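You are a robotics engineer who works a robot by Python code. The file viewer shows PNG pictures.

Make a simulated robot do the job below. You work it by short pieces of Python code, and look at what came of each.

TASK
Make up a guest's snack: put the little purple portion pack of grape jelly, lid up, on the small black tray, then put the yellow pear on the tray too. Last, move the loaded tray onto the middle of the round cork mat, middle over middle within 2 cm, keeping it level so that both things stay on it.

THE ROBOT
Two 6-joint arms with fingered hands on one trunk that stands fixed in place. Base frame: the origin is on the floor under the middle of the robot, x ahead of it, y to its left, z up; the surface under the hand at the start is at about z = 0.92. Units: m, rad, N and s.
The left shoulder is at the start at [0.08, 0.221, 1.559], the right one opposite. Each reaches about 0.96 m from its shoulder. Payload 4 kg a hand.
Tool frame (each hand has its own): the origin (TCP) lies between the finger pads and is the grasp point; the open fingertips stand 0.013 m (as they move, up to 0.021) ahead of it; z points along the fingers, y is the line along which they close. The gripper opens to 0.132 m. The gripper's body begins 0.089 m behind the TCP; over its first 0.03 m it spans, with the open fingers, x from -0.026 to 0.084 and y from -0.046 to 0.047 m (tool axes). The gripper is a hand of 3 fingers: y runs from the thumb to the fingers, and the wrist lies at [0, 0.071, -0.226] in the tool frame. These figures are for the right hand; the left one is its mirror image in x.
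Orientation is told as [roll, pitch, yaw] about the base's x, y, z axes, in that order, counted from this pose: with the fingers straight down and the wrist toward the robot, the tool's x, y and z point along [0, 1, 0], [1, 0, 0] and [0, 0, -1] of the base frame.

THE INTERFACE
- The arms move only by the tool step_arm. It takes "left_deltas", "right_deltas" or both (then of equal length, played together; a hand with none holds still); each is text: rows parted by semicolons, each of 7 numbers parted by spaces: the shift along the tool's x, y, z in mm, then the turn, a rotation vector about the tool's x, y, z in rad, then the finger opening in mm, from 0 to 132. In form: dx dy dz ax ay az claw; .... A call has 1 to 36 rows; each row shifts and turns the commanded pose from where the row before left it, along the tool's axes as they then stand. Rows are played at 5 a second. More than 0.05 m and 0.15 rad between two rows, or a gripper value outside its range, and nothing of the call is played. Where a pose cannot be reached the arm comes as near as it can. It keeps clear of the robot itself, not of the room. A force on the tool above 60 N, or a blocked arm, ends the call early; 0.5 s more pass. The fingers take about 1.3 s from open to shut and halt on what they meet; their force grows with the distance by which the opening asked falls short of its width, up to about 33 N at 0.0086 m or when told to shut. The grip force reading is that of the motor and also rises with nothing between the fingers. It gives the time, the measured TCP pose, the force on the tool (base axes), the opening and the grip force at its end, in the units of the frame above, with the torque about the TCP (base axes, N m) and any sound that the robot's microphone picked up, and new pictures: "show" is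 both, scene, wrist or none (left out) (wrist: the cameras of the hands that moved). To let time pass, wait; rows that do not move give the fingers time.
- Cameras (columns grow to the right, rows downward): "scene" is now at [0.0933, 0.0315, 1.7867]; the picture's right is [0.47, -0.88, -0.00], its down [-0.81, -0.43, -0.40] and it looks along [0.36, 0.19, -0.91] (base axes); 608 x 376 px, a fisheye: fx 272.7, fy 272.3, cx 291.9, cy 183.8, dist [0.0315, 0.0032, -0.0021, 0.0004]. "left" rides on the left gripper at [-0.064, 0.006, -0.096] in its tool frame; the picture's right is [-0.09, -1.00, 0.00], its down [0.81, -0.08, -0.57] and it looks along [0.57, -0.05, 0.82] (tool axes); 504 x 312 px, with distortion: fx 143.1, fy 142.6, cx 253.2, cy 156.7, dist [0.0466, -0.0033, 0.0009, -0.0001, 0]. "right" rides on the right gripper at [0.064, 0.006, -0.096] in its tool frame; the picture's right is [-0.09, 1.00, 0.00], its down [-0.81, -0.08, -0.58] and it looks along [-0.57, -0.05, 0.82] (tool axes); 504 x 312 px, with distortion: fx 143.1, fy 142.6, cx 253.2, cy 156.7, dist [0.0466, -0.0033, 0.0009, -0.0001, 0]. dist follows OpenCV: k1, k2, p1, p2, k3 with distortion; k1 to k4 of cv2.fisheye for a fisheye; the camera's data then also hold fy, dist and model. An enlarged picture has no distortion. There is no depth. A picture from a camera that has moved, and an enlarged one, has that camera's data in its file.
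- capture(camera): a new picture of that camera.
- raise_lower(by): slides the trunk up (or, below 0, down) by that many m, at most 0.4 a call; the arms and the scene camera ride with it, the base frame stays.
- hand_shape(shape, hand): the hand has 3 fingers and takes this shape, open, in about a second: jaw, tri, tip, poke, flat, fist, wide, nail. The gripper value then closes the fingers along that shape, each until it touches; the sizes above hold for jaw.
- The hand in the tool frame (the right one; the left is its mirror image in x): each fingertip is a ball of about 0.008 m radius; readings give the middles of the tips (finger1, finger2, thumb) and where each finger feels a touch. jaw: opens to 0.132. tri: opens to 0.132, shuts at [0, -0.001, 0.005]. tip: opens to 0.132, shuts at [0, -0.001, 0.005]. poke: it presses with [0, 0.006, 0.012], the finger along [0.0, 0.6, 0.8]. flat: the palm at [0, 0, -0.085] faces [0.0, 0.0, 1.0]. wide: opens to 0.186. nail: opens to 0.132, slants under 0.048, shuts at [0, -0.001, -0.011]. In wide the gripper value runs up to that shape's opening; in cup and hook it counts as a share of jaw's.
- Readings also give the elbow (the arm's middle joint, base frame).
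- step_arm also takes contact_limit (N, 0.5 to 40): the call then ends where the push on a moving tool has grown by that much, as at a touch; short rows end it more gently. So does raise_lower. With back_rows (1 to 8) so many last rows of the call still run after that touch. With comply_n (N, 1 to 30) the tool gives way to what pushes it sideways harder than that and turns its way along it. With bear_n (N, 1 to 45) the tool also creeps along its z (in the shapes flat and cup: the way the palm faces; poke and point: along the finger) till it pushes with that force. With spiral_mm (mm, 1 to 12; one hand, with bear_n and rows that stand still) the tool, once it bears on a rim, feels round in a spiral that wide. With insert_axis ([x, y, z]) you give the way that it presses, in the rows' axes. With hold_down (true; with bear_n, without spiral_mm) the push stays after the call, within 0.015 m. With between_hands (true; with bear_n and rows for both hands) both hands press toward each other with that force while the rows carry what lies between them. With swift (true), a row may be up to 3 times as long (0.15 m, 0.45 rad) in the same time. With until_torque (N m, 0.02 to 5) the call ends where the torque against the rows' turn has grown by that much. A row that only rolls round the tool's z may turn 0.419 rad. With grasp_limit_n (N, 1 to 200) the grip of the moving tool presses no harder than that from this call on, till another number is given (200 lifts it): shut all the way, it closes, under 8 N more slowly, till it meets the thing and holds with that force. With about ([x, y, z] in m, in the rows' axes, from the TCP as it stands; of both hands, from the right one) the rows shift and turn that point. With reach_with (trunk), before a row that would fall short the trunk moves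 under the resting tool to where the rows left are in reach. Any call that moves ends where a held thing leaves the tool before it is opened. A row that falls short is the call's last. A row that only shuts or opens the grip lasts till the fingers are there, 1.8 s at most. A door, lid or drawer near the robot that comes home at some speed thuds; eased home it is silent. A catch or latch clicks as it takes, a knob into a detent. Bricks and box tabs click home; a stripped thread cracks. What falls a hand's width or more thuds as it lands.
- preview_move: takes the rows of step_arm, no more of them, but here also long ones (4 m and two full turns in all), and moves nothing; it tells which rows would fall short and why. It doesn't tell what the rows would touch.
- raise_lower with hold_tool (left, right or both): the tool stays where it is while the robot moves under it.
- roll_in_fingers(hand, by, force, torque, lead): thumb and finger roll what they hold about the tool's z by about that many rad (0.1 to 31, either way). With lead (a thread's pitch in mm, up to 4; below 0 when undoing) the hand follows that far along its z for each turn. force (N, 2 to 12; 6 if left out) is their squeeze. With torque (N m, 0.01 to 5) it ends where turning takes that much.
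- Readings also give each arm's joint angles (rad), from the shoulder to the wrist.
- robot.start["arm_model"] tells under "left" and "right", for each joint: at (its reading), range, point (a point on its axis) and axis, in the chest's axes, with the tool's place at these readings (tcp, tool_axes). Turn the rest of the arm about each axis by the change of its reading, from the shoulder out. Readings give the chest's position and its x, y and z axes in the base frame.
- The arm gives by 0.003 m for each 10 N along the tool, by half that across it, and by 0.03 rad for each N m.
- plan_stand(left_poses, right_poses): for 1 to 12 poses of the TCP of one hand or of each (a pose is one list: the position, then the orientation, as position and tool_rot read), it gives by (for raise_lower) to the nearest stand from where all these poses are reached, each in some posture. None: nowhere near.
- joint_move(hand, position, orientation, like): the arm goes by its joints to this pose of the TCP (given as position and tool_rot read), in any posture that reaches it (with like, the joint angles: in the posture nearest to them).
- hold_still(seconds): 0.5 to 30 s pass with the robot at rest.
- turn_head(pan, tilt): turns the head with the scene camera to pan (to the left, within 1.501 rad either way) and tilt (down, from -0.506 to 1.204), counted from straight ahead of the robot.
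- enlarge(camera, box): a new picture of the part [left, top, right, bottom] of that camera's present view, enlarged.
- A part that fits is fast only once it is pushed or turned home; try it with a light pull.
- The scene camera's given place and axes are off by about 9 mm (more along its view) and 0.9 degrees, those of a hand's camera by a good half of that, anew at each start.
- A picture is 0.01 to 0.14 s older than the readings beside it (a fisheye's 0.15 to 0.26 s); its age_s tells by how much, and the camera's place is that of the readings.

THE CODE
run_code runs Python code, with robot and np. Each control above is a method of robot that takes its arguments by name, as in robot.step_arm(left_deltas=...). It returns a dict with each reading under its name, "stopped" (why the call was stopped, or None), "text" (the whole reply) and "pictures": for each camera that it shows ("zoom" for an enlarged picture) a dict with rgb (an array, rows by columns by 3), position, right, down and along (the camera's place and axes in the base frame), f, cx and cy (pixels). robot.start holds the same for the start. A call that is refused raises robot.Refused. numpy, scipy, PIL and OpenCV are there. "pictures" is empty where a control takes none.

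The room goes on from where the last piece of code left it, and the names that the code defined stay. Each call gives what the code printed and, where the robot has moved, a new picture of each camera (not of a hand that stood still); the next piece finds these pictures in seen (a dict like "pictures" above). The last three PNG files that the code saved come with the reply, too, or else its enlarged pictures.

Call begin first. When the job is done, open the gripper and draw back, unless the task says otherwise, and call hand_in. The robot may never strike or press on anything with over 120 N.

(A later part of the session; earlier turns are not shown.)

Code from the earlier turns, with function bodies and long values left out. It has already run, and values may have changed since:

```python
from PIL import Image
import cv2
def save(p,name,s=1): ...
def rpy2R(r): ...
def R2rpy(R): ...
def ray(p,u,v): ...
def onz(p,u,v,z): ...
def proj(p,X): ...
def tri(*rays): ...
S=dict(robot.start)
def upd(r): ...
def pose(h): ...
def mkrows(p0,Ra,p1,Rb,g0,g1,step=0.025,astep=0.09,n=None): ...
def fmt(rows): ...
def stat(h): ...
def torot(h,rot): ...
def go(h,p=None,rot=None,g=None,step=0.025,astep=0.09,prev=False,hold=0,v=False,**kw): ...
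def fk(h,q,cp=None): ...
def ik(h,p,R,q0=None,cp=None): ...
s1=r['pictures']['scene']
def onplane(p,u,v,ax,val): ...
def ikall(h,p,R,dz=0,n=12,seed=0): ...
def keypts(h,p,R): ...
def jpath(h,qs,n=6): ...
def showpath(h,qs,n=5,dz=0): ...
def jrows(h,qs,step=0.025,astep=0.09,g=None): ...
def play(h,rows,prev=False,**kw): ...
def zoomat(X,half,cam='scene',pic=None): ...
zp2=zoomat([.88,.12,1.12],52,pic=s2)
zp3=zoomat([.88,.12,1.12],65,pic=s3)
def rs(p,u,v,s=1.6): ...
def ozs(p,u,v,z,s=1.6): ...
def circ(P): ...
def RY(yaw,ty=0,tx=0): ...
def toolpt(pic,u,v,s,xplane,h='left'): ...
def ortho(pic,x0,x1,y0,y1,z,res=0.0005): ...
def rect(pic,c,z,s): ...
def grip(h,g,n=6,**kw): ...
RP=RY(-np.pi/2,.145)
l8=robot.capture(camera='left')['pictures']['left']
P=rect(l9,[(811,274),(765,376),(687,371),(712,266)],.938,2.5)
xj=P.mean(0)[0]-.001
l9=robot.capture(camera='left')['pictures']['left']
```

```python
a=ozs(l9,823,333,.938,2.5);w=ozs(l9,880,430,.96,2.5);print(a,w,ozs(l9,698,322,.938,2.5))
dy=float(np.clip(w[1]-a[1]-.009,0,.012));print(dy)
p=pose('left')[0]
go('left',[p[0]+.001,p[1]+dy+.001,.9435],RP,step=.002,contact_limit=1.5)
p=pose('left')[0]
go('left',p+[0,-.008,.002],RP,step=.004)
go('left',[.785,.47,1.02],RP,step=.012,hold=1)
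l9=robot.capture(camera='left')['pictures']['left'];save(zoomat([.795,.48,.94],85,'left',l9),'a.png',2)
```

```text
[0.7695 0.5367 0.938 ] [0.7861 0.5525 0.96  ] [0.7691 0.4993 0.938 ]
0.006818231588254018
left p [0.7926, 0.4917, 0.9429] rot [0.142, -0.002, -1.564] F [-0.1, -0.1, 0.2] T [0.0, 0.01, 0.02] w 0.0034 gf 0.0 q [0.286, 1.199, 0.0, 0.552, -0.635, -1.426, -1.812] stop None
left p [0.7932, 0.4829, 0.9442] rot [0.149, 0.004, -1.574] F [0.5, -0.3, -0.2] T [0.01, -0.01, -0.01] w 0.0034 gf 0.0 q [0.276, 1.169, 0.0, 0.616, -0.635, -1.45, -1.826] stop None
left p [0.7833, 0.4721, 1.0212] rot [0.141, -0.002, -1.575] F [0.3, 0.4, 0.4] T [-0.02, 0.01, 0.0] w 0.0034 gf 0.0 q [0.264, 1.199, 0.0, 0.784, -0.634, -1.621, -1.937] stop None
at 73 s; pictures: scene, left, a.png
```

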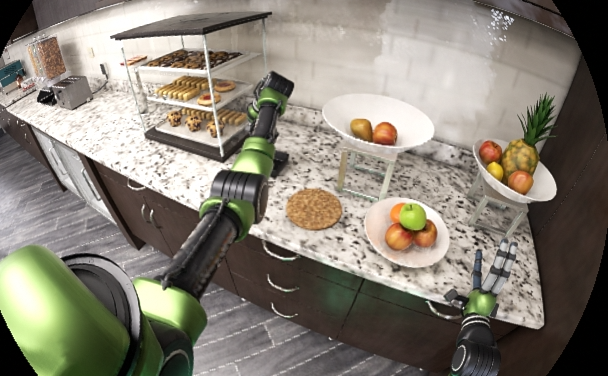

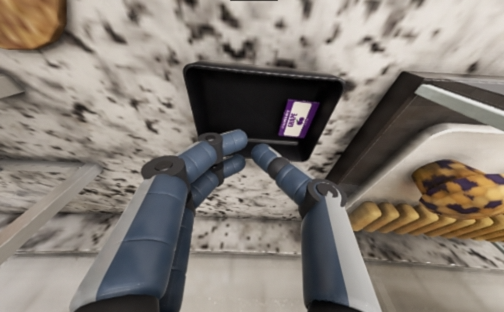

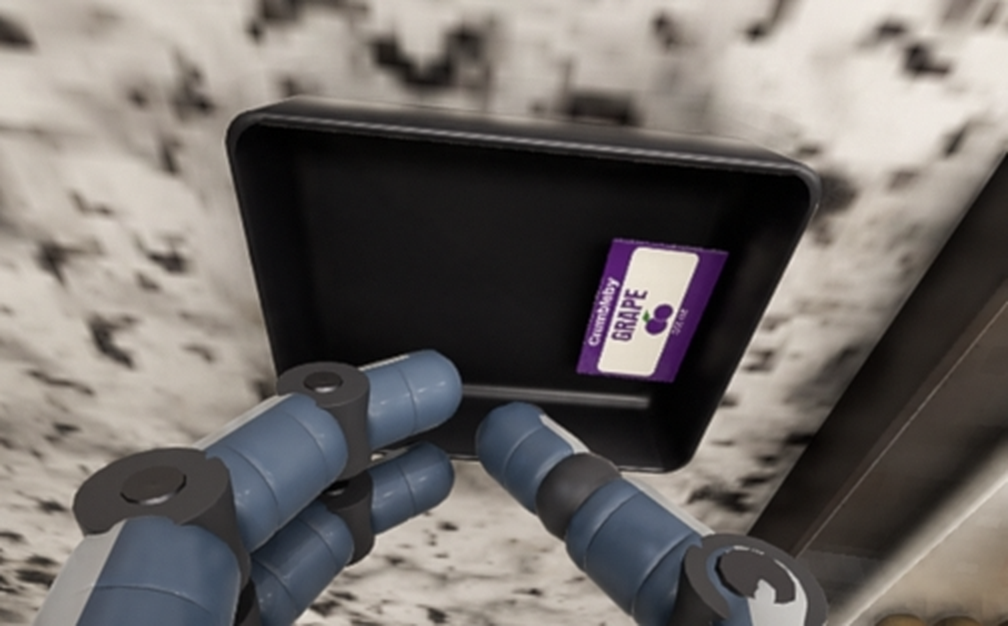

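```python
go('left',[.60,.47,1.10],RY(-1.75,.3),step=.025)
r=upd(robot.turn_head(pan=0.2,tilt=0.2)); s8=r['pictures']['scene'];save(s8,'a.png',2);print(s8['position'])
```

```text
left p [0.607, 0.4687, 1.0991] rot [0.3, 0.002, -1.745] F [0.0, -0.7, 0.0] T [-0.04, 0.01, 0.0] w 0.0034 gf 0.1 q [0.4, 0.84, 0.0, 1.857, -0.482, -2.012, -2.398] stop None
[0.137  0.0223 1.562 ]
at 78 s; pictures: scene, left, a.png
```

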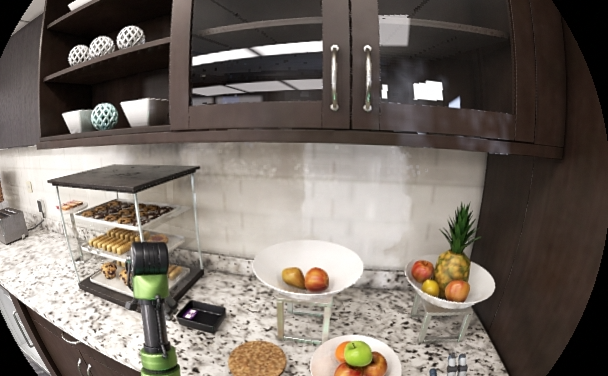

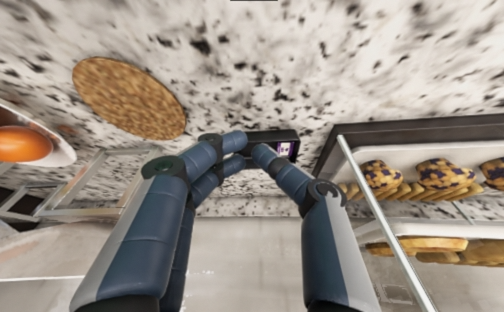

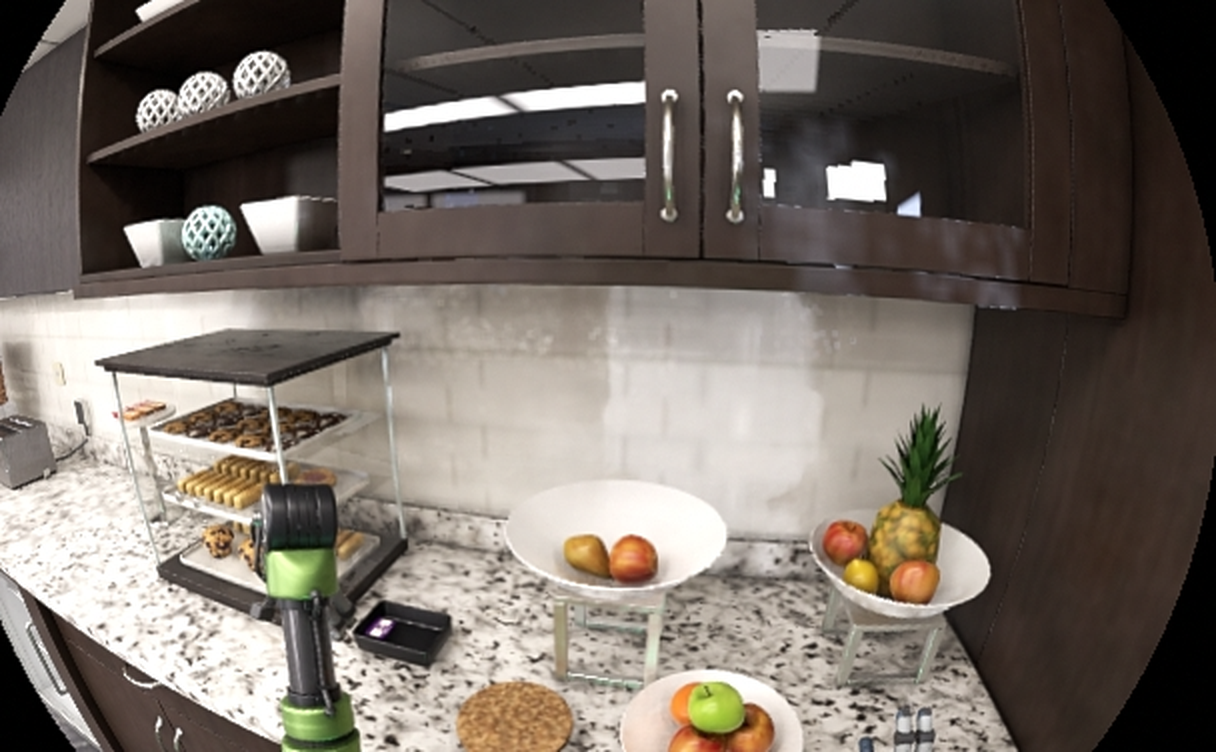

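```python
print('cab corner',tri(rs(s8,1126,317,2),rs(s1,1125,380,2)))
print('door bottom',tri(rs(s8,700,258,2),rs(s1,748,282,2)))
print('edge',onplane(s8,700/2,288/2,0,.72),onplane(s1,745/2,305/2,0,.72))
print('handle',tri(rs(s8,668,215,2),rs(s1,721,245,2)))
print('case top',tri(rs(s8,268,383,2),rs(s1,358,326,2)))
def show(nm,p,R,dz):
    print(nm,dz,[np.round(q,2).tolist() for q in ikall('left',p,R,dz,10)],'wrist',np.round(p+R@[0,.071,-.226],3),'z',np.round(R[:,2],2))
for tx in (0,-.2,.2,.35):
    print('tx',tx)
    show('pear',np.array([.847,.167,1.125]),RY(2.79,0,tx),-.28)
    show('pearup',np.array([.82,.19,1.24]),RY(2.79,0,tx),-.28)
    show('tray',np.array([.795,.47,.96]),RY(3.1,0,tx),-.31)
```

```text
cab corner (array([ 0.7364, -0.5459,  1.531 ]), [np.float64(0.0011410114051508887), np.float64(0.0011410114051512241)])
door bottom (array([0.732 , 0.0158, 1.5638]), [np.float64(0.0018291706401841654), np.float64(0.0018291706401841502)])
edge [0.72   0.0166 1.5315] [0.72   0.0128 1.5386]
handle (array([0.7224, 0.0515, 1.6089]), [np.float64(0.0005629711486724104), np.float64(0.0005629711486722706)])
case top (array([0.7439, 0.6271, 1.3934]), [np.float64(0.004109347991004417), np.float64(0.004109347991004512)])
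tx 0
pear -0.28 [[-0.04, 1.37, 0.0, 0.64, 0.2, -1.34, 2.85]] wrist [0.78  0.191 1.351] z [ 0.  0. -1.]
pearup -0.28 [[-0.01, 1.5, 0.0, 0.71, 0.22, -1.54, 2.87]] wrist [0.753 0.214 1.466] z [ 0.  0. -1.]
tray -0.31 [[0.37, 1.12, 0.0, 0.75, -2.86, 1.23, -0.42], [0.37, 1.12, 0.0, 0.75, 0.28, -1.23, 2.72]] wrist [0.724 0.473 1.186] z [ 0.  0. -1.]
tx -0.2
pear -0.28 [] wrist [0.824 0.176 1.361] z [-0.19  0.07 -0.98]
pearup -0.28 [] wrist [0.797 0.199 1.476] z [-0.19  0.07 -0.98]
tray -0.31 [] wrist [0.77  0.471 1.196] z [-0.2   0.01 -0.98]
tx 0.2
pear -0.28 [[-0.02, 1.16, 0.0, 1.03, 0.26, -1.33, 2.87]] wrist [0.74  0.206 1.332] z [ 0.19 -0.07 -0.98]
pearup -0.28 [[0.01, 1.32, 0.0, 1.08, -2.86, 1.53, -0.25], [0.01, 1.32, 0.0, 1.08, 0.28, -1.53, 2.9]] wrist [0.713 0.229 1.447] z [ 0.19 -0.07 -0.98]
tray -0.31 [[0.4, 0.94, 0.0, 1.06, -2.77, 1.18, -0.43], [0.4, 0.94, 0.0, 1.06, 0.37, -1.18, 2.71]] wrist [0.681 0.475 1.167] z [ 0.2  -0.01 -0.98]
tx 0.35
pear -0.28 [[-0.01, 1.05, 0.0, 1.21, -2.83, 1.26, -0.28], [-0.01, 1.05, 0.0, 1.21, 0.31, -1.25, 2.86]] wrist [0.712 0.217 1.313] z [ 0.32 -0.12 -0.94]
pearup -0.28 [[0.03, 1.21, 0.0, 1.27, -2.81, 1.47, -0.23], [0.03, 1.21, 0.0, 1.27, 0.33, -1.47, 2.91]] wrist [0.685 0.24  1.428] z [ 0.32 -0.12 -0.94]
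tray -0.31 [[0.42, 0.84, 0.0, 1.21, -2.69, 1.09, -0.46], [0.42, 0.84, 0.0, 1.21, 0.45, -1.09, 2.68]] wrist [0.651 0.476 1.148] z [ 0.34 -0.01 -0.94]
at 78 s; pictures: none, as the robot has not moved
```

```python
qp,e=ik('left',np.array([.70,.27,1.28]),RY(2.70,0,.35),[0.1,1.1,0,1.4,.35,-1.4,2.8]);print(qp,e)
QL=[[0.35,0.6,0,2.25,-.2,-1.6,-2.4],[0.35,0.6,0,2.25,0.0,-1.6,0],[0.3,0.7,0,2.2,0.3,-1.6,2.6]]
showpath('left',QL+[list(qp)],5)
rows=jrows('left',QL,astep=.13,step=.03);print(len(rows))
play('left',rows,prev=True)
```

```text
[ 0.2198  1.2165  0.      1.6165  0.5853 -1.8433  2.9469] 2.7576654185191493e-09
[ 0.39  0.79  0.    1.94 -0.43 -1.93 -2.4 ] tcp [0.6108 0.4608 1.1054] rpy [ 0.38  0.07 -1.82] minz 1.084 maxx 0.634 elb [0.35 0.33 1.01] wr [0.51 0.4  1.31]
[ 0.38  0.74  0.    2.01 -0.37 -1.85 -2.4 ] tcp [0.6167 0.4495 1.1106] rpy [ 0.46  0.14 -1.88] minz 1.083 maxx 0.646 elb [0.34 0.33 1.  ] wr [0.49 0.39 1.3 ]
[ 0.37  0.7   0.    2.09 -0.31 -1.76 -2.4 ] tcp [0.6206 0.4357 1.1185] rpy [ 0.54  0.22 -1.94] minz 1.085 maxx 0.655 elb [0.33 0.32 0.98] wr [0.47 0.37 1.29]
[ 0.36  0.65  0.    2.17 -0.26 -1.68 -2.4 ] tcp [0.6219 0.4195 1.129 ] rpy [ 0.62  0.3  -1.99] minz 1.090 maxx 0.660 elb [0.32 0.31 0.97] wr [0.45 0.36 1.28]
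[ 0.35  0.6   0.    2.25 -0.2  -1.6  -2.4 ] tcp [0.6202 0.4011 1.1418] rpy [ 0.7   0.38 -2.04] minz 1.098 maxx 0.661 elb [0.31 0.3  0.96] wr [0.43 0.35 1.28]
[ 0.35  0.6   0.    2.25 -0.16 -1.6  -1.92] tcp [0.6446 0.3755 1.1751] rpy [ 1.08  0.08 -1.84] minz 1.144 maxx 0.676 elb [0.31 0.3  0.96] wr [0.43 0.35 1.28]
[ 0.35  0.6   0.    2.25 -0.12 -1.6  -1.44] tcp [0.6605 0.3668 1.2163] rpy [ 1.38 -0.27 -1.75] minz 1.153 maxx 0.686 elb [0.31 0.3  0.96] wr [0.43 0.35 1.28]
[ 0.35  0.6   0.    2.25 -0.08 -1.6  -0.96] tcp [0.6665 0.3761 1.2557] rpy [ 1.69 -0.65 -1.78] minz 1.180 maxx 0.692 elb [0.31 0.3  0.96] wr [0.43 0.35 1.28]
[ 0.35  0.6   0.    2.25 -0.04 -1.6  -0.48] tcp [0.6635 0.4001 1.2837] rpy [ 2.16 -1.   -2.01] minz 1.201 maxx 0.693 elb [0.31 0.3  0.96] wr [0.43 0.35 1.28]
[ 0.35  0.6   0.    2.25  0.   -1.6   0.  ] tcp [0.6538 0.4318 1.2939] rpy [-3.14 -1.19 -2.79] minz 1.201 maxx 0.692 elb [0.31 0.3  0.96] wr [0.43 0.35 1.28]
[ 0.34  0.62  0.    2.24  0.06 -1.6   0.52] tcp [0.6461 0.4563 1.2904] rpy [-2.11 -0.97  2.66] minz 1.210 maxx 0.694 elb [0.31 0.3  0.96] wr [0.44 0.35 1.28]
[ 0.33  0.64  0.    2.23  0.12 -1.6   1.04] tcp [0.6401 0.4685 1.2662] rpy [-1.65 -0.57  2.42] minz 1.218 maxx 0.697 elb [0.32 0.3  0.97] wr [0.44 0.35 1.29]
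[ 0.32  0.66  0.    2.22  0.18 -1.6   1.56] tcp [0.6376 0.46   1.2306] rpy [-1.33 -0.15  2.39] minz 1.216 maxx 0.701 elb [0.32 0.3  0.97] wr [0.44 0.34 1.3 ]
[ 0.31  0.68  0.    2.21  0.24 -1.6   2.08] tcp [0.6383 0.4277 1.1958] rpy [-0.98  0.23  2.48] minz 1.162 maxx 0.705 elb [0.33 0.3  0.98] wr [0.45 0.34 1.3 ]
[ 0.3  0.7  0.   2.2  0.3 -1.6  2.6] tcp [0.6401 0.3754 1.1742] rpy [-0.53  0.52  2.72] minz 1.122 maxx 0.708 elb [0.34 0.3  0.99] wr [0.45 0.34 1.31]
[ 0.28  0.8   0.    2.08  0.36 -1.65  2.67] tcp [0.6636 0.3557 1.1882] rpy [-0.41  0.5   2.72] minz 1.138 maxx 0.732 elb [0.36 0.3  1.01] wr [0.48 0.34 1.34]
[ 0.27  0.91  0.    1.97  0.41 -1.7   2.74] tcp [0.6814 0.3349 1.2061] rpy [-0.3   0.47  2.72] minz 1.158 maxx 0.750 elb [0.39 0.31 1.05] wr [0.51 0.34 1.37]
[ 0.25  1.01  0.    1.85  0.47 -1.75  2.81] tcp [0.6934 0.3134 1.2276] rpy [-0.2   0.44  2.72] minz 1.182 maxx 0.762 elb [0.4  0.31 1.08] wr [0.53 0.34 1.4 ]
[ 0.24  1.11  0.    1.73  0.53 -1.79  2.88] tcp [0.6996 0.2916 1.2524] rpy [-0.1   0.4   2.71] minz 1.210 maxx 0.768 elb [0.42 0.3  1.12] wr [0.55 0.34 1.43]
[ 0.22  1.22  0.    1.62  0.59 -1.84  2.95] tcp [0.7  0.27 1.28] rpy [-0.    0.35  2.7 ] minz 1.242 maxx 0.769 elb [0.43 0.3  1.15] wr [0.57 0.33 1.47]
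45
45 every row is in reach
left fingertips at the last pose, as now bent (base frame): [[0.642, 0.474, 1.246], [0.635, 0.475, 1.223], [0.653, 0.46, 1.229]]
at 78 s; pictures: scene
```

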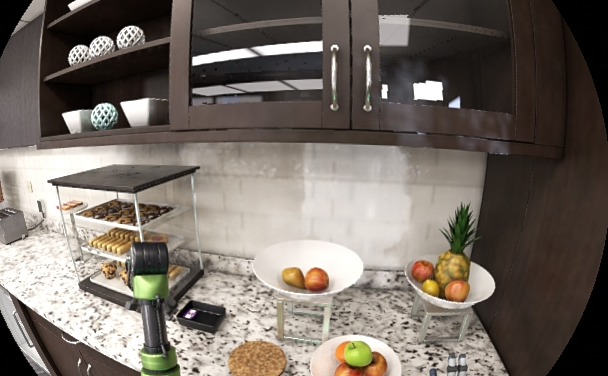

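```python
play('left',rows)
r=upd(robot.raise_lower(by=0.10));stat('left');print(S['chest position'])
r=upd(robot.turn_head(pan=0.25,tilt=0.62)); s9=r['pictures']['scene']
zp9=zoomat([.845,.14,1.125],32,pic=s9);save(zp9,'a.png',1.6)
qp,e=ik('left',np.array([.76,.22,1.26]),RY(2.70,0,.35),[0.1,1.1,0,1.4,.35,-1.4,2.8]);print(qp,e)
go('left',[.76,.22,1.26],RY(2.70,0,.35),prev=True)
```

```text
left p [0.6429, 0.3726, 1.1675] rot [-0.527, 0.52, 2.726] F [0.0, -0.5, 1.0] T [0.04, 0.0, -0.01] w 0.0034 gf 0.1 q [0.291, 0.686, 0.0, 2.21, 0.286, -1.592, 2.601] stop None
chest [0.0027, 0.0009, 1.2471]
left p [0.6443, 0.3718, 1.2659] rot [-0.528, 0.519, 2.725] F [-0.2, -0.3, 0.3] T [-0.02, -0.02, 0.01] w 0.0034 gf 0.0 q [0.291, 0.695, 0.0, 2.208, 0.288, -1.597, 2.601] stop None
[0.0033, 0.0007, 1.3434]
[ 0.1097  1.019   0.      1.5525  0.4713 -1.594   2.8554] 3.687972662510682e-08
every row is in reach
left fingertips at the last pose, as now bent (base frame): [[0.758, 0.235, 1.252], [0.747, 0.213, 1.252], [0.77, 0.216, 1.261]]
at 91 s; pictures: scene, right, left, a.png
```

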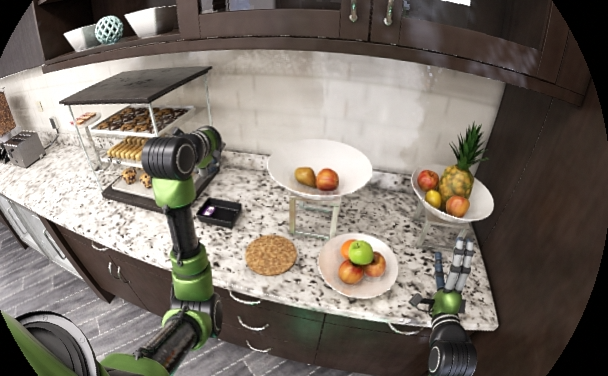

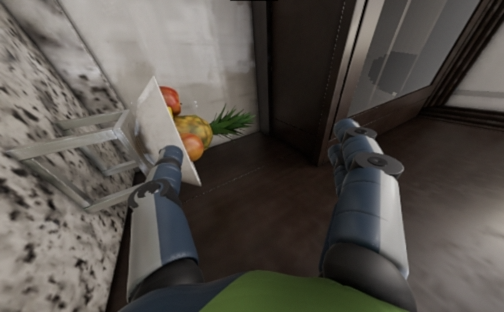

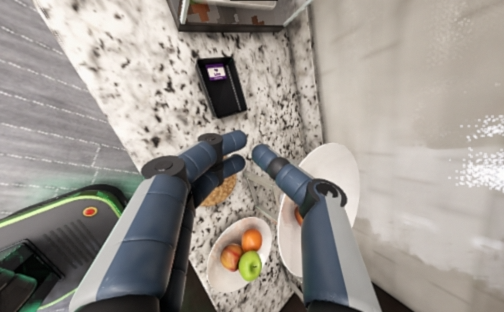

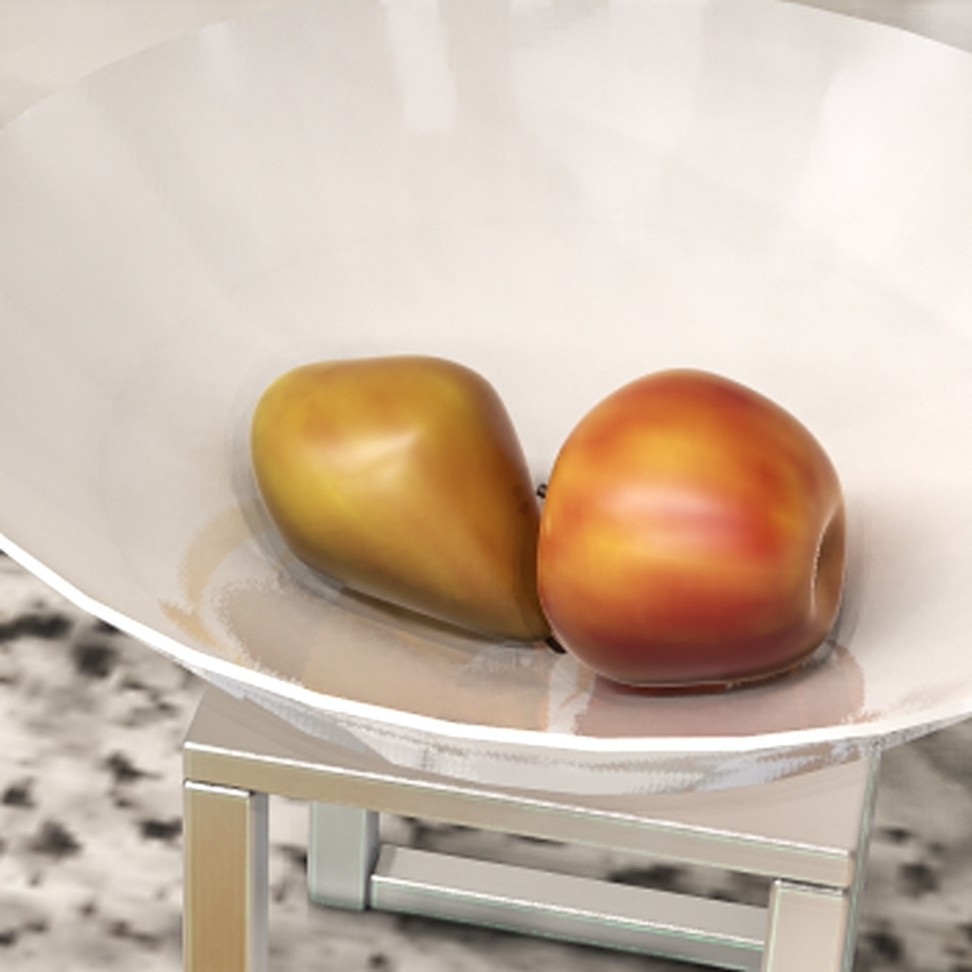

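```python
go('left',[.76,.24,1.27],RY(2.70,0,.3),g=110,step=.02,hold=1)
la=robot.capture(camera='left')['pictures']['left'];zla=zoomat([.845,.14,1.125],55,'left',la);save(zla,'a.png',1.6)
go('left',[.835,.175,1.225],RY(2.70,0,.25),step=.015,hold=2)
lb=robot.capture(camera='left')['pictures']['left'];zlb=zoomat([.845,.14,1.125],65,'left',lb);save(zlb,'b.png',1.6)
```

```text
left p [0.7631, 0.2416, 1.2717] rot [-0.001, 0.302, 2.702] F [-0.3, 0.6, 0.2] T [-0.02, -0.02, 0.01] w 0.1094 gf 0.0 q [0.138, 1.075, 0.0, 1.503, 0.48, -1.649, 2.843] stop None
left p [0.8323, 0.1725, 1.2226] rot [0.008, 0.248, 2.7] F [0.1, -0.5, 0.4] T [0.01, -0.04, -0.01] w 0.1094 gf 0.0 q [0.01, 1.154, 0.0, 1.152, 0.374, -1.421, 2.81] stop None
at 95 s; pictures: scene, left, a.png, b.png
```

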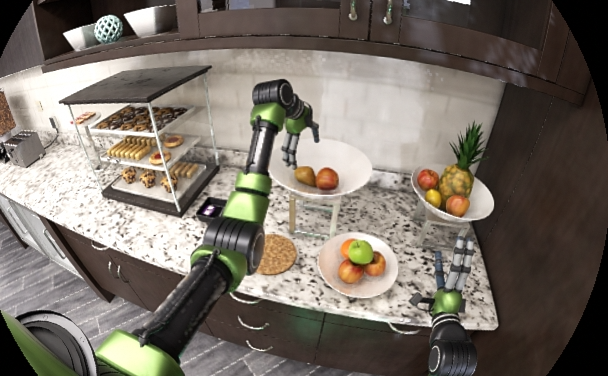

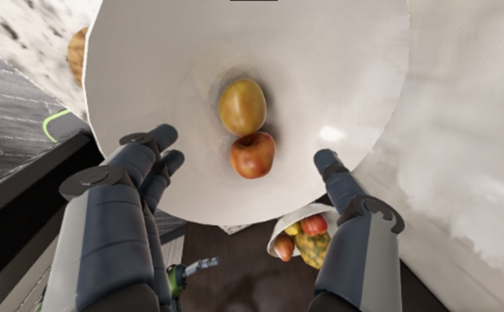

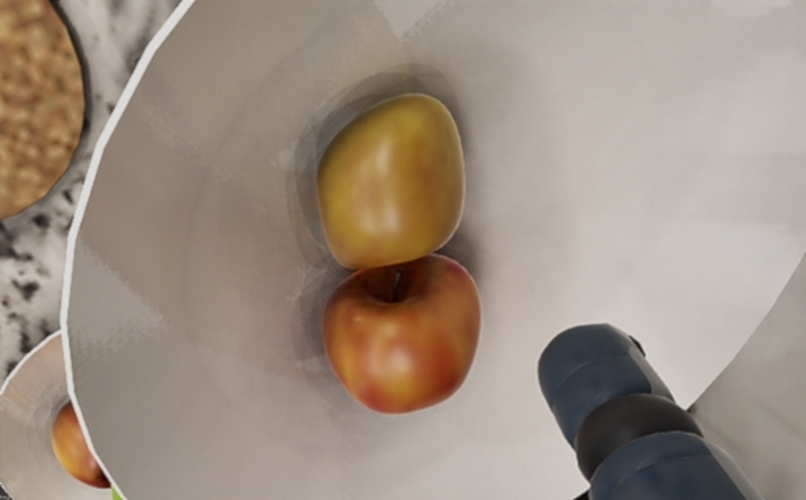

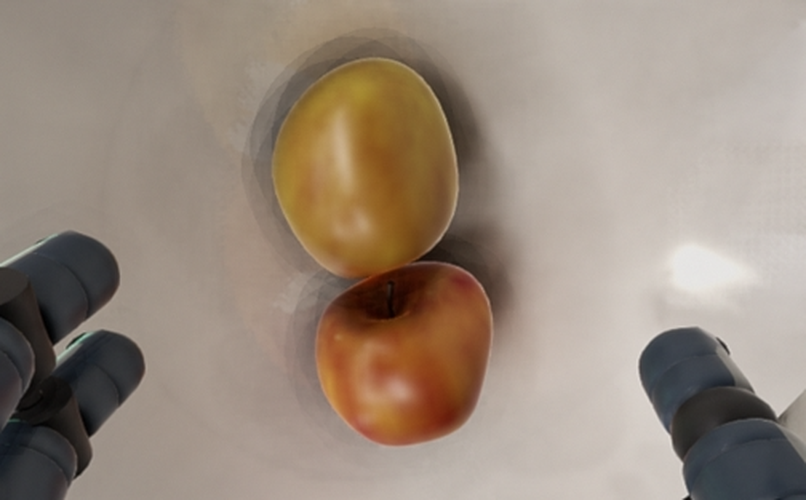

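```python
from matplotlib.path import Path
```

```text
Traceback (most recent call last):
  File "code33", line 2, in <module>
    from matplotlib.path import Path
ModuleNotFoundError: No module named 'matplotlib'
at 95 s; pictures: none, as the robot has not moved
```

```python
sil=[(zp2,[(265,490),(272,458),(298,438),(345,441),(390,455),(412,485),(424,545),(424,595),(408,613),(370,603),(300,560),(274,528)]),
(zp3,[(265,510),(272,480),(300,464),(360,463),(390,480),(404,515),(415,570),(416,605),(403,616),(370,604),(300,572),(273,542)]),
(zp9,[(251,440),(262,395),(295,367),(400,354),(460,363),(495,395),(530,480),(556,570),(558,625),(535,640),(470,628),(330,580),(275,525)]),
(zla,[(317,185),(330,143),(375,107),(415,93),(445,105),(461,145),(465,200),(452,235),(415,258),(360,269),(335,260),(322,225)]),
(zlb,[(272,160),(287,112),(330,73),(375,57),(415,70),(445,115),(459,185),(448,228),(410,262),(360,278),(325,268),(290,228)])]
cen=[]
for pic,pl in sil:
    M=cv2.moments(np.array(pl,np.float32));cen.append(rs(pic,M['m10']/M['m00'],M['m01']/M['m00']))
print('all',tri(*cen));print('scene',tri(*cen[:3]));print('wrist',tri(*cen[3:]));
C=tri(*cen)[0]
g=np.arange(-.06,.06,.002);G=np.stack(np.meshgrid(g,g,g,indexing='ij'),-1).reshape(-1,3)+C
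ok=np.ones(len(G),bool)
for (pic,pl),(o,d) in zip(sil,cen):
    sh=(o+d*((C-o)@d))-C
    uv=(proj(pic,G+sh)+.5)*1.6-.5
    m=np.zeros((1000,1000),np.uint8);cv2.fillPoly(m,[np.array(pl,np.int32)],1)
    ui=np.clip(np.round(uv).astype(int),0,999);ok&=m[ui[:,1],ui[:,0]]>0
H=G[ok];print(len(H)*8e-9*1e6,'cm3',H.mean(0),H.min(0),H.max(0))
w,V=np.linalg.eigh(np.cov(H.T));print(np.sqrt(w),V)
for ya in (2.4,2.55,2.7,2.85,3.0):
    d=np.array([np.cos(ya),np.sin(ya),0]);t=H@d;x=H@np.array([-d[1],d[0],0]);print(ya,np.ptp(t).round(3),np.ptp(x).round(3),H[t>t.max()-.003].mean(0),H[t<t.min()+.003].mean(0))
ims=[]
for a,b in((1,0),(1,2),(0,2)):
    im=np.full((480,480,3),255,np.uint8)
    for P in H: cv2.circle(im,(int(240-(P[a]-C[a])*4000),int(240-(P[b]-C[b])*4000)),5,(200,160,30),-1)
    cv2.circle(im,(240,240),4,(0,0,0),-1);ims.append(im)
Image.fromarray(np.hstack(ims)).save('a.png')
print('apple',tri(rs(zla,402,335),rs(zlb,404,355),rs(zp9,692,530),rs(zp2,502,572)))
```

```text
all (array([0.8487, 0.1632, 1.1184]), [np.float64(0.005056662110797185), np.float64(0.007626343276009797), np.float64(0.003215441478990091), np.float64(0.005742893607665579), np.float64(0.00992176053298363)])
scene (array([0.8455, 0.1582, 1.1245]), [np.float64(0.0008720494964158495), np.float64(0.00232304789335026), np.float64(0.003080081791603454)])
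wrist (array([0.8424, 0.1763, 1.1298]), [np.float64(0.0003241994489856296), np.float64(0.0003241994489855662)])
236.92800000000003 cm3 [0.8517 0.1605 1.1135] [0.8147 0.1232 1.0584] [0.8927 0.1992 1.1684]
[0.0119 0.017  0.0268] [[ 0.6653 -0.5456 -0.5096]
 [-0.4652 -0.8368  0.2887]
 [ 0.584  -0.045   0.8105]]
2.4 0.089 0.081 [0.8257 0.1891 1.1466] [0.8902 0.1337 1.0623]
2.55 0.089 0.083 [0.8242 0.1868 1.1446] [0.8909 0.1339 1.061 ]
2.7 0.086 0.082 [0.8226 0.1828 1.1413] [0.8911 0.1347 1.0609]
2.85 0.083 0.081 [0.8201 0.1749 1.1367] [0.8918 0.1369 1.0609]
3.0 0.081 0.079 [0.8176 0.1653 1.1277] [0.8918 0.1414 1.0616]
apple (array([0.8315, 0.0922, 1.1291]), [np.float64(0.0040277278016398925), np.float64(0.005806829211093227), np.float64(0.003335855935860242), np.float64(0.005829148400395493)])
at 95 s; pictures: a.png
```

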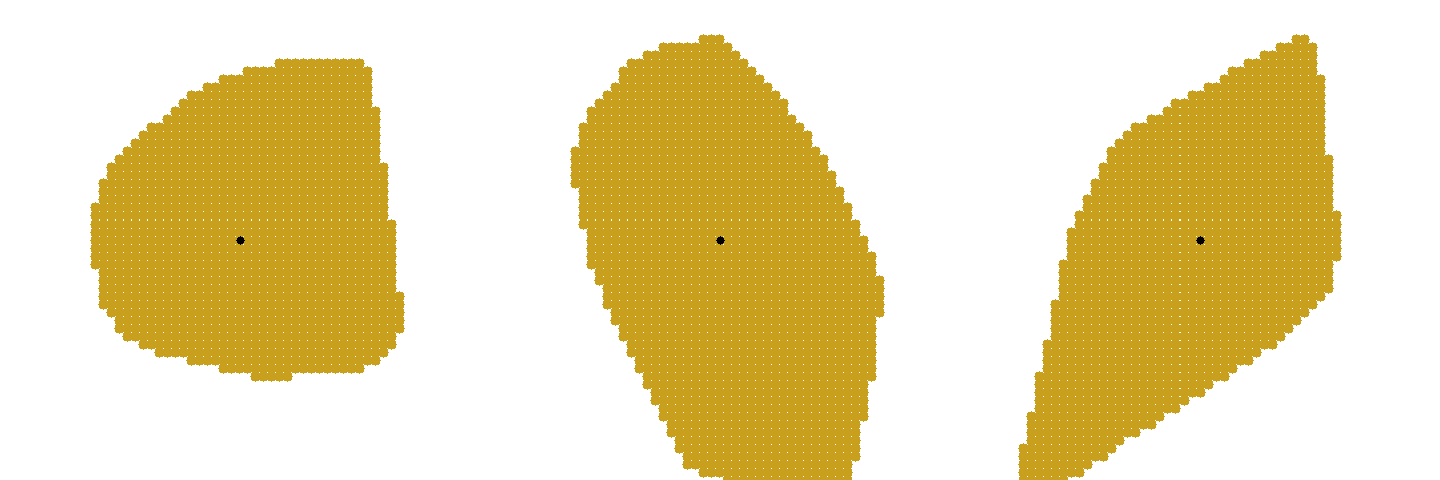

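```python
RG=RY(2.80,0,.08)
go('left',[.843,.172,1.185],RG,g=92,step=.008,astep=.04,hold=2)
lc=robot.capture(camera='left')['pictures']['left'];zlc=zoomat([.845,.16,1.135],85,'left',lc);save(zlc,'a.png',2)
sc=robot.capture(camera='scene')['pictures']['scene'];zsc=zoomat([.845,.16,1.16],40,pic=sc);save(zsc,'b.png',1.6)
print(S['chest position'])
```

```text
left p [0.8425, 0.1719, 1.1847] rot [-0.007, 0.076, 2.796] F [-0.6, -0.3, 0.1] T [-0.02, -0.01, -0.02] w 0.0929 gf 0.0 q [-0.03, 1.232, 0.0, 0.908, 0.218, -1.391, 2.868] stop None
[0.0047, -0.0007, 1.3438]
at 98 s; pictures: scene, left, a.png, b.png
```

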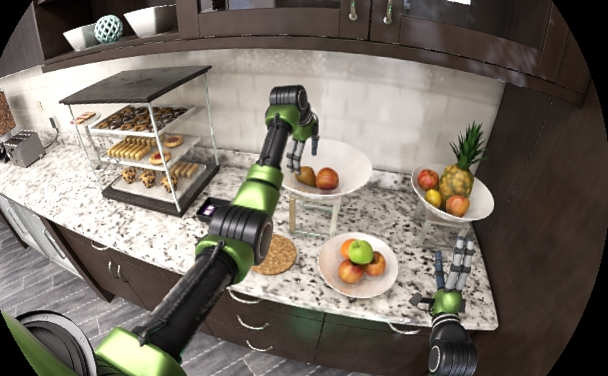

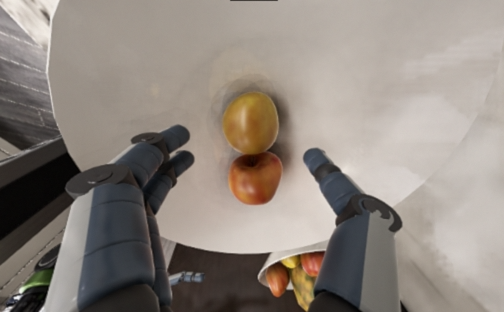

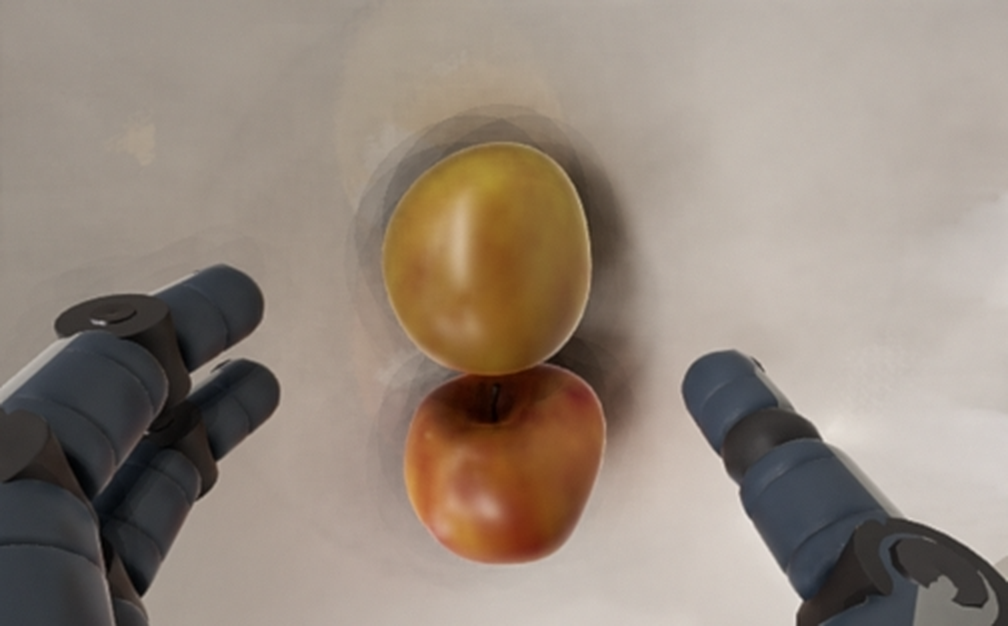

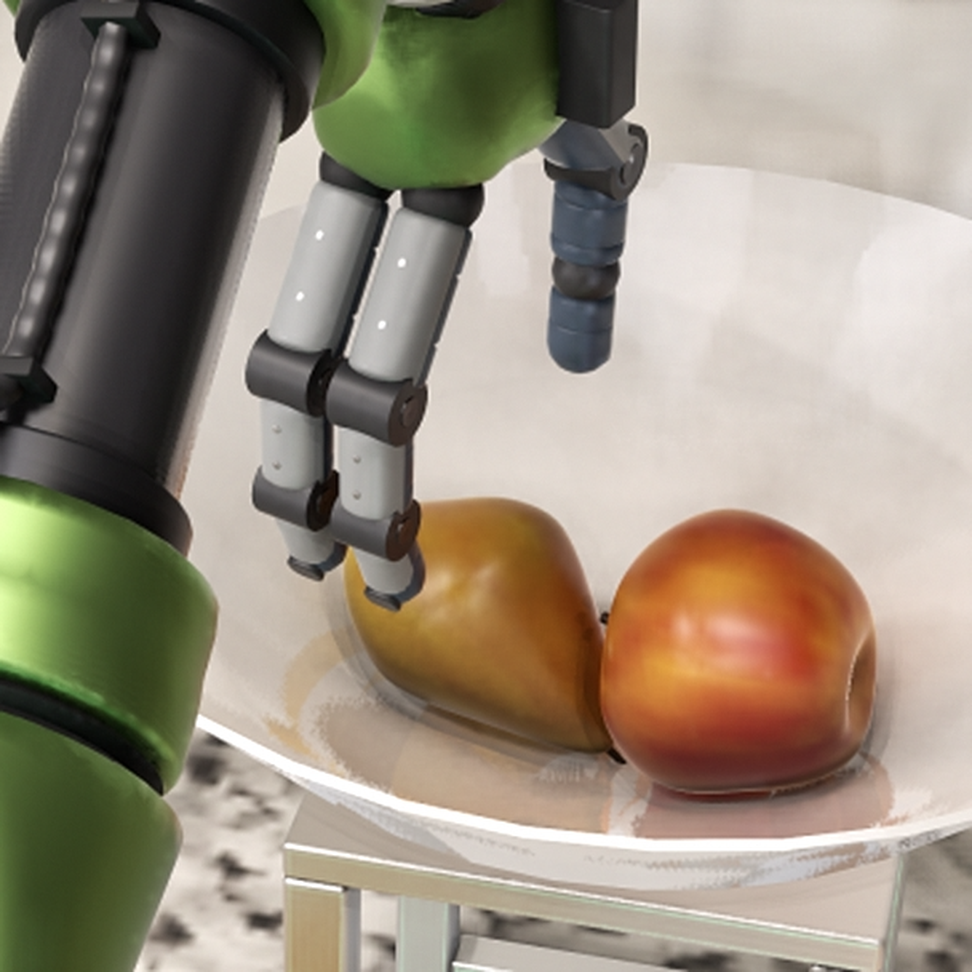

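```python
p,R=pose('left');tips=p+np.array(S['left_fingertips'])@R.T
ps=(proj(zsc,tips)+.5)*1.6-.5;pw=(proj(zlc,tips)+.5)*2-.5
os_=np.array([(318,546),(393,570),(580,343)]);ow=np.array([(228,301),(250,391),(717,385)])
print(ps,os_-ps,pw,ow-pw,zsc['f'],zlc['f'])
ds=(os_-ps).mean(0);dw=(ow-pw).mean(0)
X,e=tri(rs(zsc,470-ds[0],595-ds[1]),rs(zlc,488-dw[0],258-dw[1],2));print('bulb',X,e,'tool',R.T@(X-p))
print('width',208/2/zlc['f']*np.linalg.norm(X-zlc['position']))
```

```text
[[289.1612 528.5314]
 [370.7    563.2168]
 [550.092  335.9552]] [[28.8388 17.4686]
 [22.3     6.7832]
 [29.908   7.0448]] [[249.36   291.862 ]
 [267.1224 386.7779]
 [740.1555 380.0584]] [[-21.36     9.138 ]
 [-17.1224   4.2221]
 [-23.1555   4.9416]] 2025.8 266.7
bulb [0.8512 0.1739 1.1275] [np.float64(0.0014548877273939933), np.float64(0.0014548877273942184)] tool [-0.0044 -0.0031  0.0576]
width 0.06444802605881404
at 98 s; pictures: none, as the robot has not moved
```

```python
_go=go
def go(h,*a,**k):
    import io,contextlib
    b=io.StringIO()
    with contextlib.redirect_stdout(b): r=_go(h,*a,**k)
    t=b.getvalue().strip().split('\n')
    print(t[-1] if not k.get('prev') else b.getvalue(), '| touch',r.get(h+'_touch') , [(x,r[x]) for x in r if 'sound' in x or 'heard' in x])
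    return r
go('left',[.849,.172,1.16],RG,g=86,step=.005,contact_limit=2.5)
if not S['stopped']:
    go('left',[.849,.172,1.126],RG,g=86,step=.003,contact_limit=2)
lc=robot.capture(camera='left')['pictures']['left'];zlc=zoomat(pose('left')[0],85,'left',lc);save(zlc,'a.png',2)
sc=robot.capture(camera='scene')['pictures']['scene'];zsc=zoomat([.845,.16,1.14],40,pic=sc);save(zsc,'b.png',1.6)
```

```text
left p [0.8481, 0.1735, 1.1613] rot [-0.002, 0.081, 2.796] F [-0.6, -0.8, -0.2] T [-0.02, 0.01, 0.0] w 0.0863 gf 0.1 q [-0.026, 1.213, 0.0, 0.873, 0.229, -1.335, 2.855] stop None | touch None []
left p [0.8503, 0.1724, 1.1369] rot [0.0, 0.079, 2.806] F [-0.1, -0.1, -0.2] T [0.03, 0.05, 0.02] w 0.0861 gf 0.1 q [-0.03, 1.18, 0.0, 0.866, 0.222, -1.297, 2.857] stop stopped in row 11 (left hand): the force on the tool changed by as much as was asked; the commanded pose now lies on the row's line, as far along as the tool got | touch [[-0.0154, 0.0529, 0.014], None, None] []
at 102 s; pictures: scene, left, a.png, b.png
```

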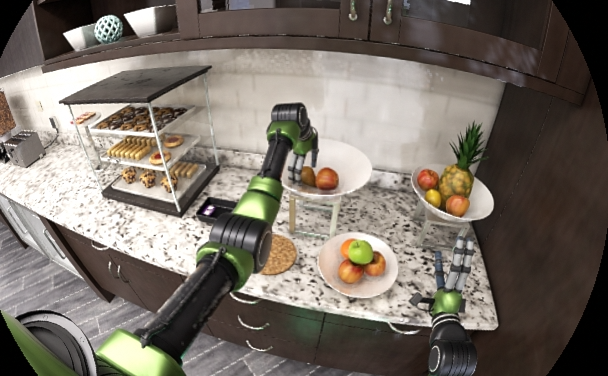

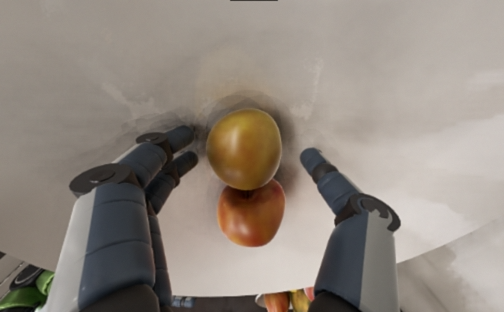

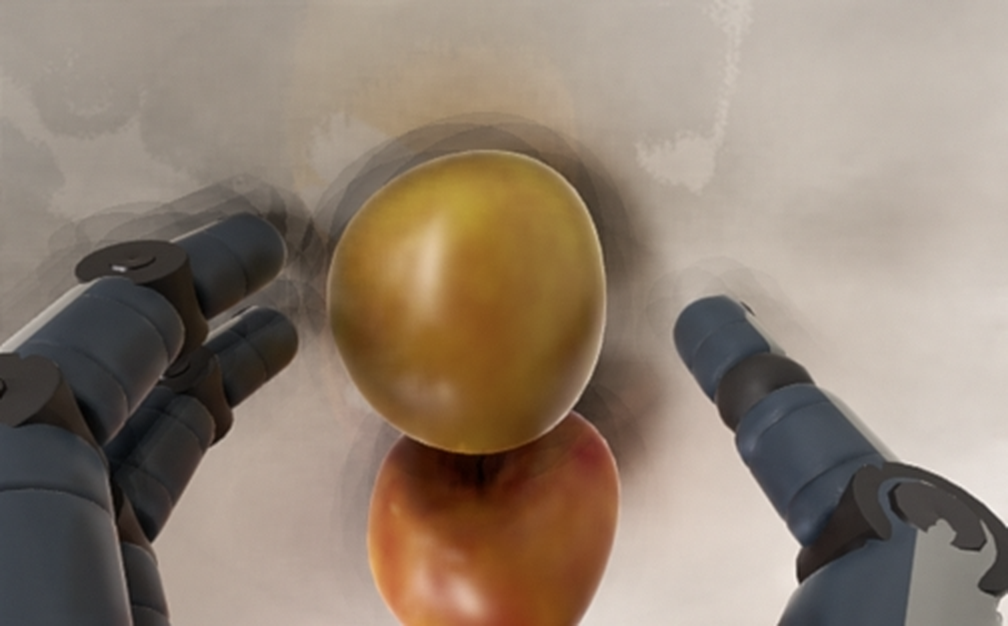

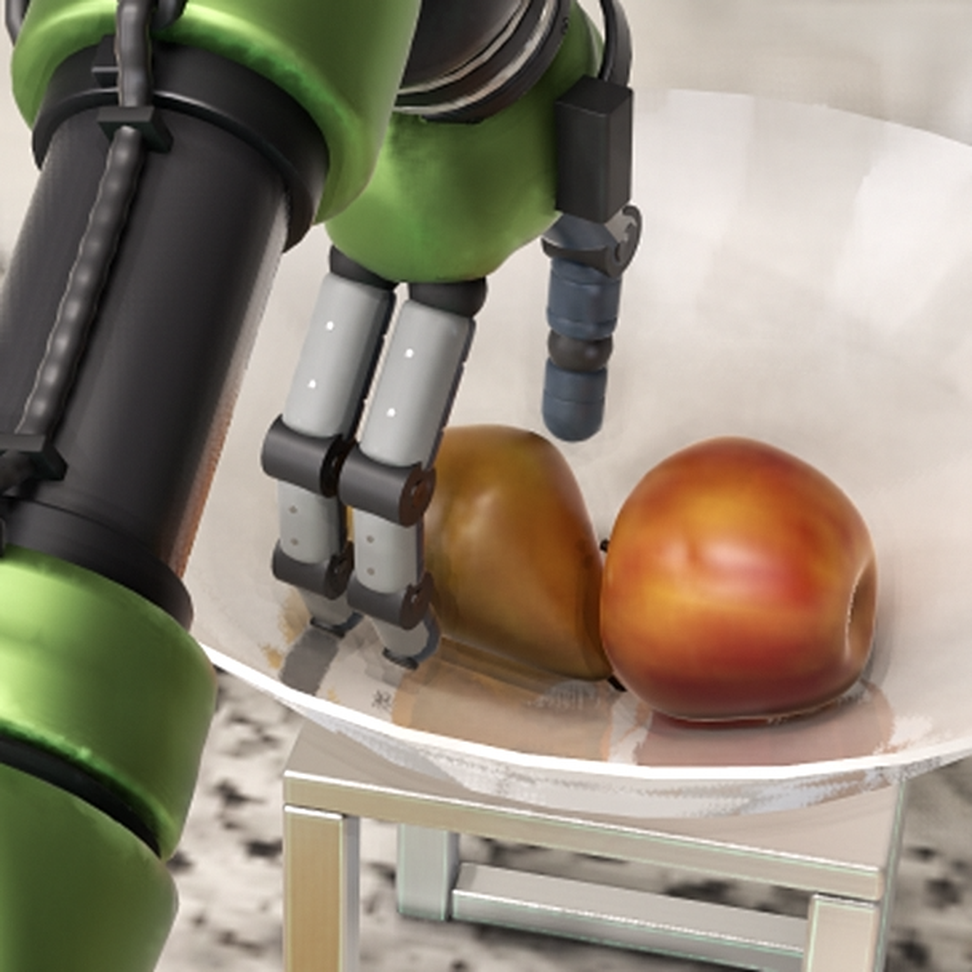

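```python
p,R=pose('left')
X2,e=tri(rs(zlc,468-dw[0],301-dw[1],2),rs(zlb,366+16,167-5),rs(zla,392+18,181-6));print(X2,e,R.T@(X2-p), 'dist by size',.0645/(2*np.sin(np.arctan(139/2/zlc['f']))),np.linalg.norm(X2-zlc['position']))
RG=RY(2.80,0,0.0)
go('left',[.8495,.1725,1.137],RG,g=76,astep=.02,hold=2)
go('left',[.8495,.1725,1.129],RG,g=76,step=.0015,contact_limit=1.5)
lc=robot.capture(camera='left')['pictures']['left'];zlc=zoomat(pose('left')[0],85,'left',lc);save(zlc,'a.png',2)
```

```text
[0.8478 0.1789 1.1365] [np.float64(0.0011599179273665584), np.float64(0.0008254509610919256), np.float64(0.001664795098030163)] [-0.0053  0.0045  0.0001] dist by size 0.12775480812697448 0.11206333959396639
left p [0.8486, 0.1729, 1.1369] rot [0.006, 0.0, 2.797] F [-0.3, -0.8, -0.6] T [0.02, 0.01, -0.02] w 0.0756 gf 0.1 q [-0.033, 1.265, 0.0, 0.702, 0.211, -1.299, 2.847] stop None | touch None []
left p [0.8501, 0.1724, 1.1295] rot [-0.006, 0.001, 2.799] F [0.1, -0.6, 0.2] T [0.03, 0.01, 0.0] w 0.0756 gf 0.1 q [-0.037, 1.26, 0.0, 0.698, 0.201, -1.285, 2.843] stop stopped in row 6 (left hand): the force on the tool changed by as much as was asked; the commanded pose now lies on the row's line, as far along as the tool got | touch [[-0.0149, 0.0474, 0.0143], None, None] []
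at 105 s; pictures: scene, left, a.png
```

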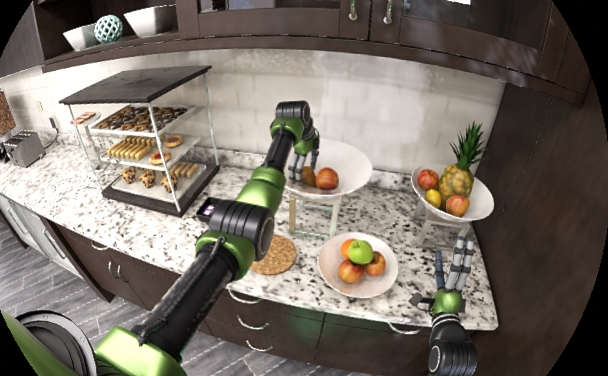

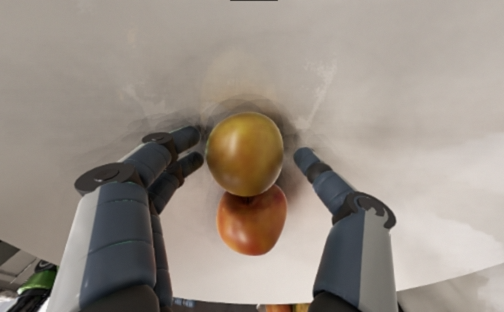

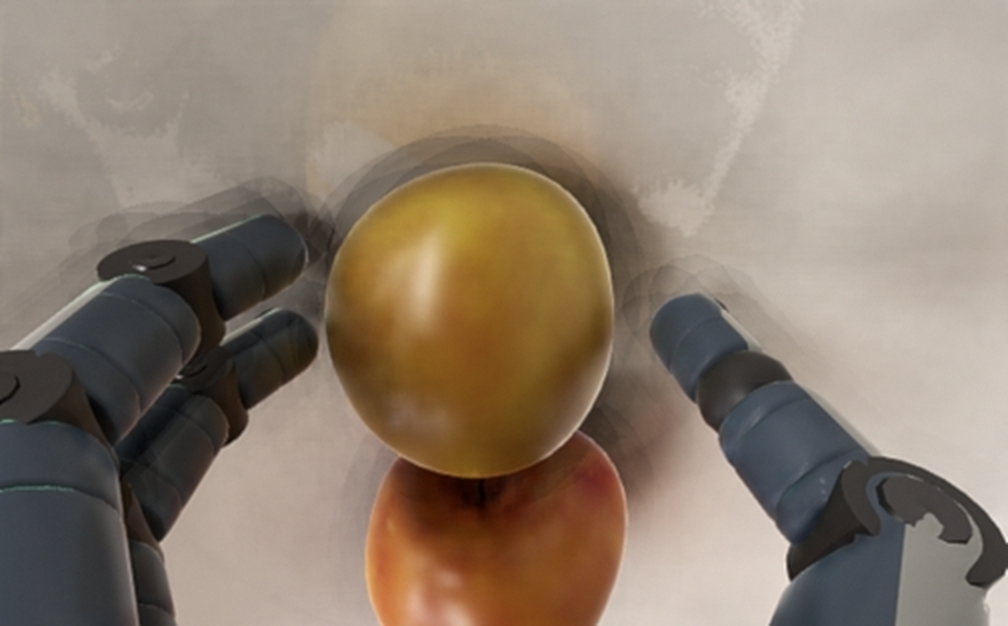

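```python
go('left',[.850,.1765,1.1325],RG,g=76)
grip('left',68,3,grasp_limit_n=12)
grip('left',45,6,grasp_limit_n=12)
lc=robot.capture(camera='left')['pictures']['left'];zlc=zoomat(pose('left')[0],85,'left',lc);save(zlc,'a.png',2)
sc=robot.capture(camera='scene')['pictures']['scene'];zsc=zoomat([.845,.16,1.14],40,pic=sc);save(zsc,'b.png',1.6)
```

```text
left p [0.8494, 0.1759, 1.1329] rot [0.004, 0.005, 2.799] F [-0.4, -0.1, 0.0] T [-0.01, -0.01, 0.01] w 0.0757 gf 0.1 q [-0.028, 1.26, 0.0, 0.705, 0.211, -1.292, 2.841] stop None | touch None []
left p [0.8495, 0.1758, 1.133] rot [0.004, 0.005, 2.797] F [0.8, -0.5, 0.5] T [0.01, 0.02, 0.02] w 0.0676 gf 0.1 q [-0.028, 1.26, 0.0, 0.705, 0.211, -1.292, 2.841] stop None
[[-0.012, 0.0419, 0.0055], [0.012, 0.0424, 0.0052], [0.0, -0.0434, 0.0038]] None [0.14, 0.04, -0.11] []
left p [0.8495, 0.1758, 1.1327] rot [0.004, 0.005, 2.797] F [0.0, -1.0, 0.1] T [-0.02, -0.01, -0.02] w 0.0515 gf 12.4 q [-0.028, 1.26, 0.0, 0.707, 0.211, -1.292, 2.841] stop None
[[-0.0122, 0.0333, 0.0048], [0.0118, 0.0347, 0.0049], [0.0003, -0.033, 0.0042]] [[-0.0087, 0.0281, 0.005], [0.0098, 0.0303, 0.0054], [0.0005, -0.0266, 0.0061]] [0.12, 0.04, 0.05] []
at 109 s; pictures: scene, left, a.png, b.png
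```

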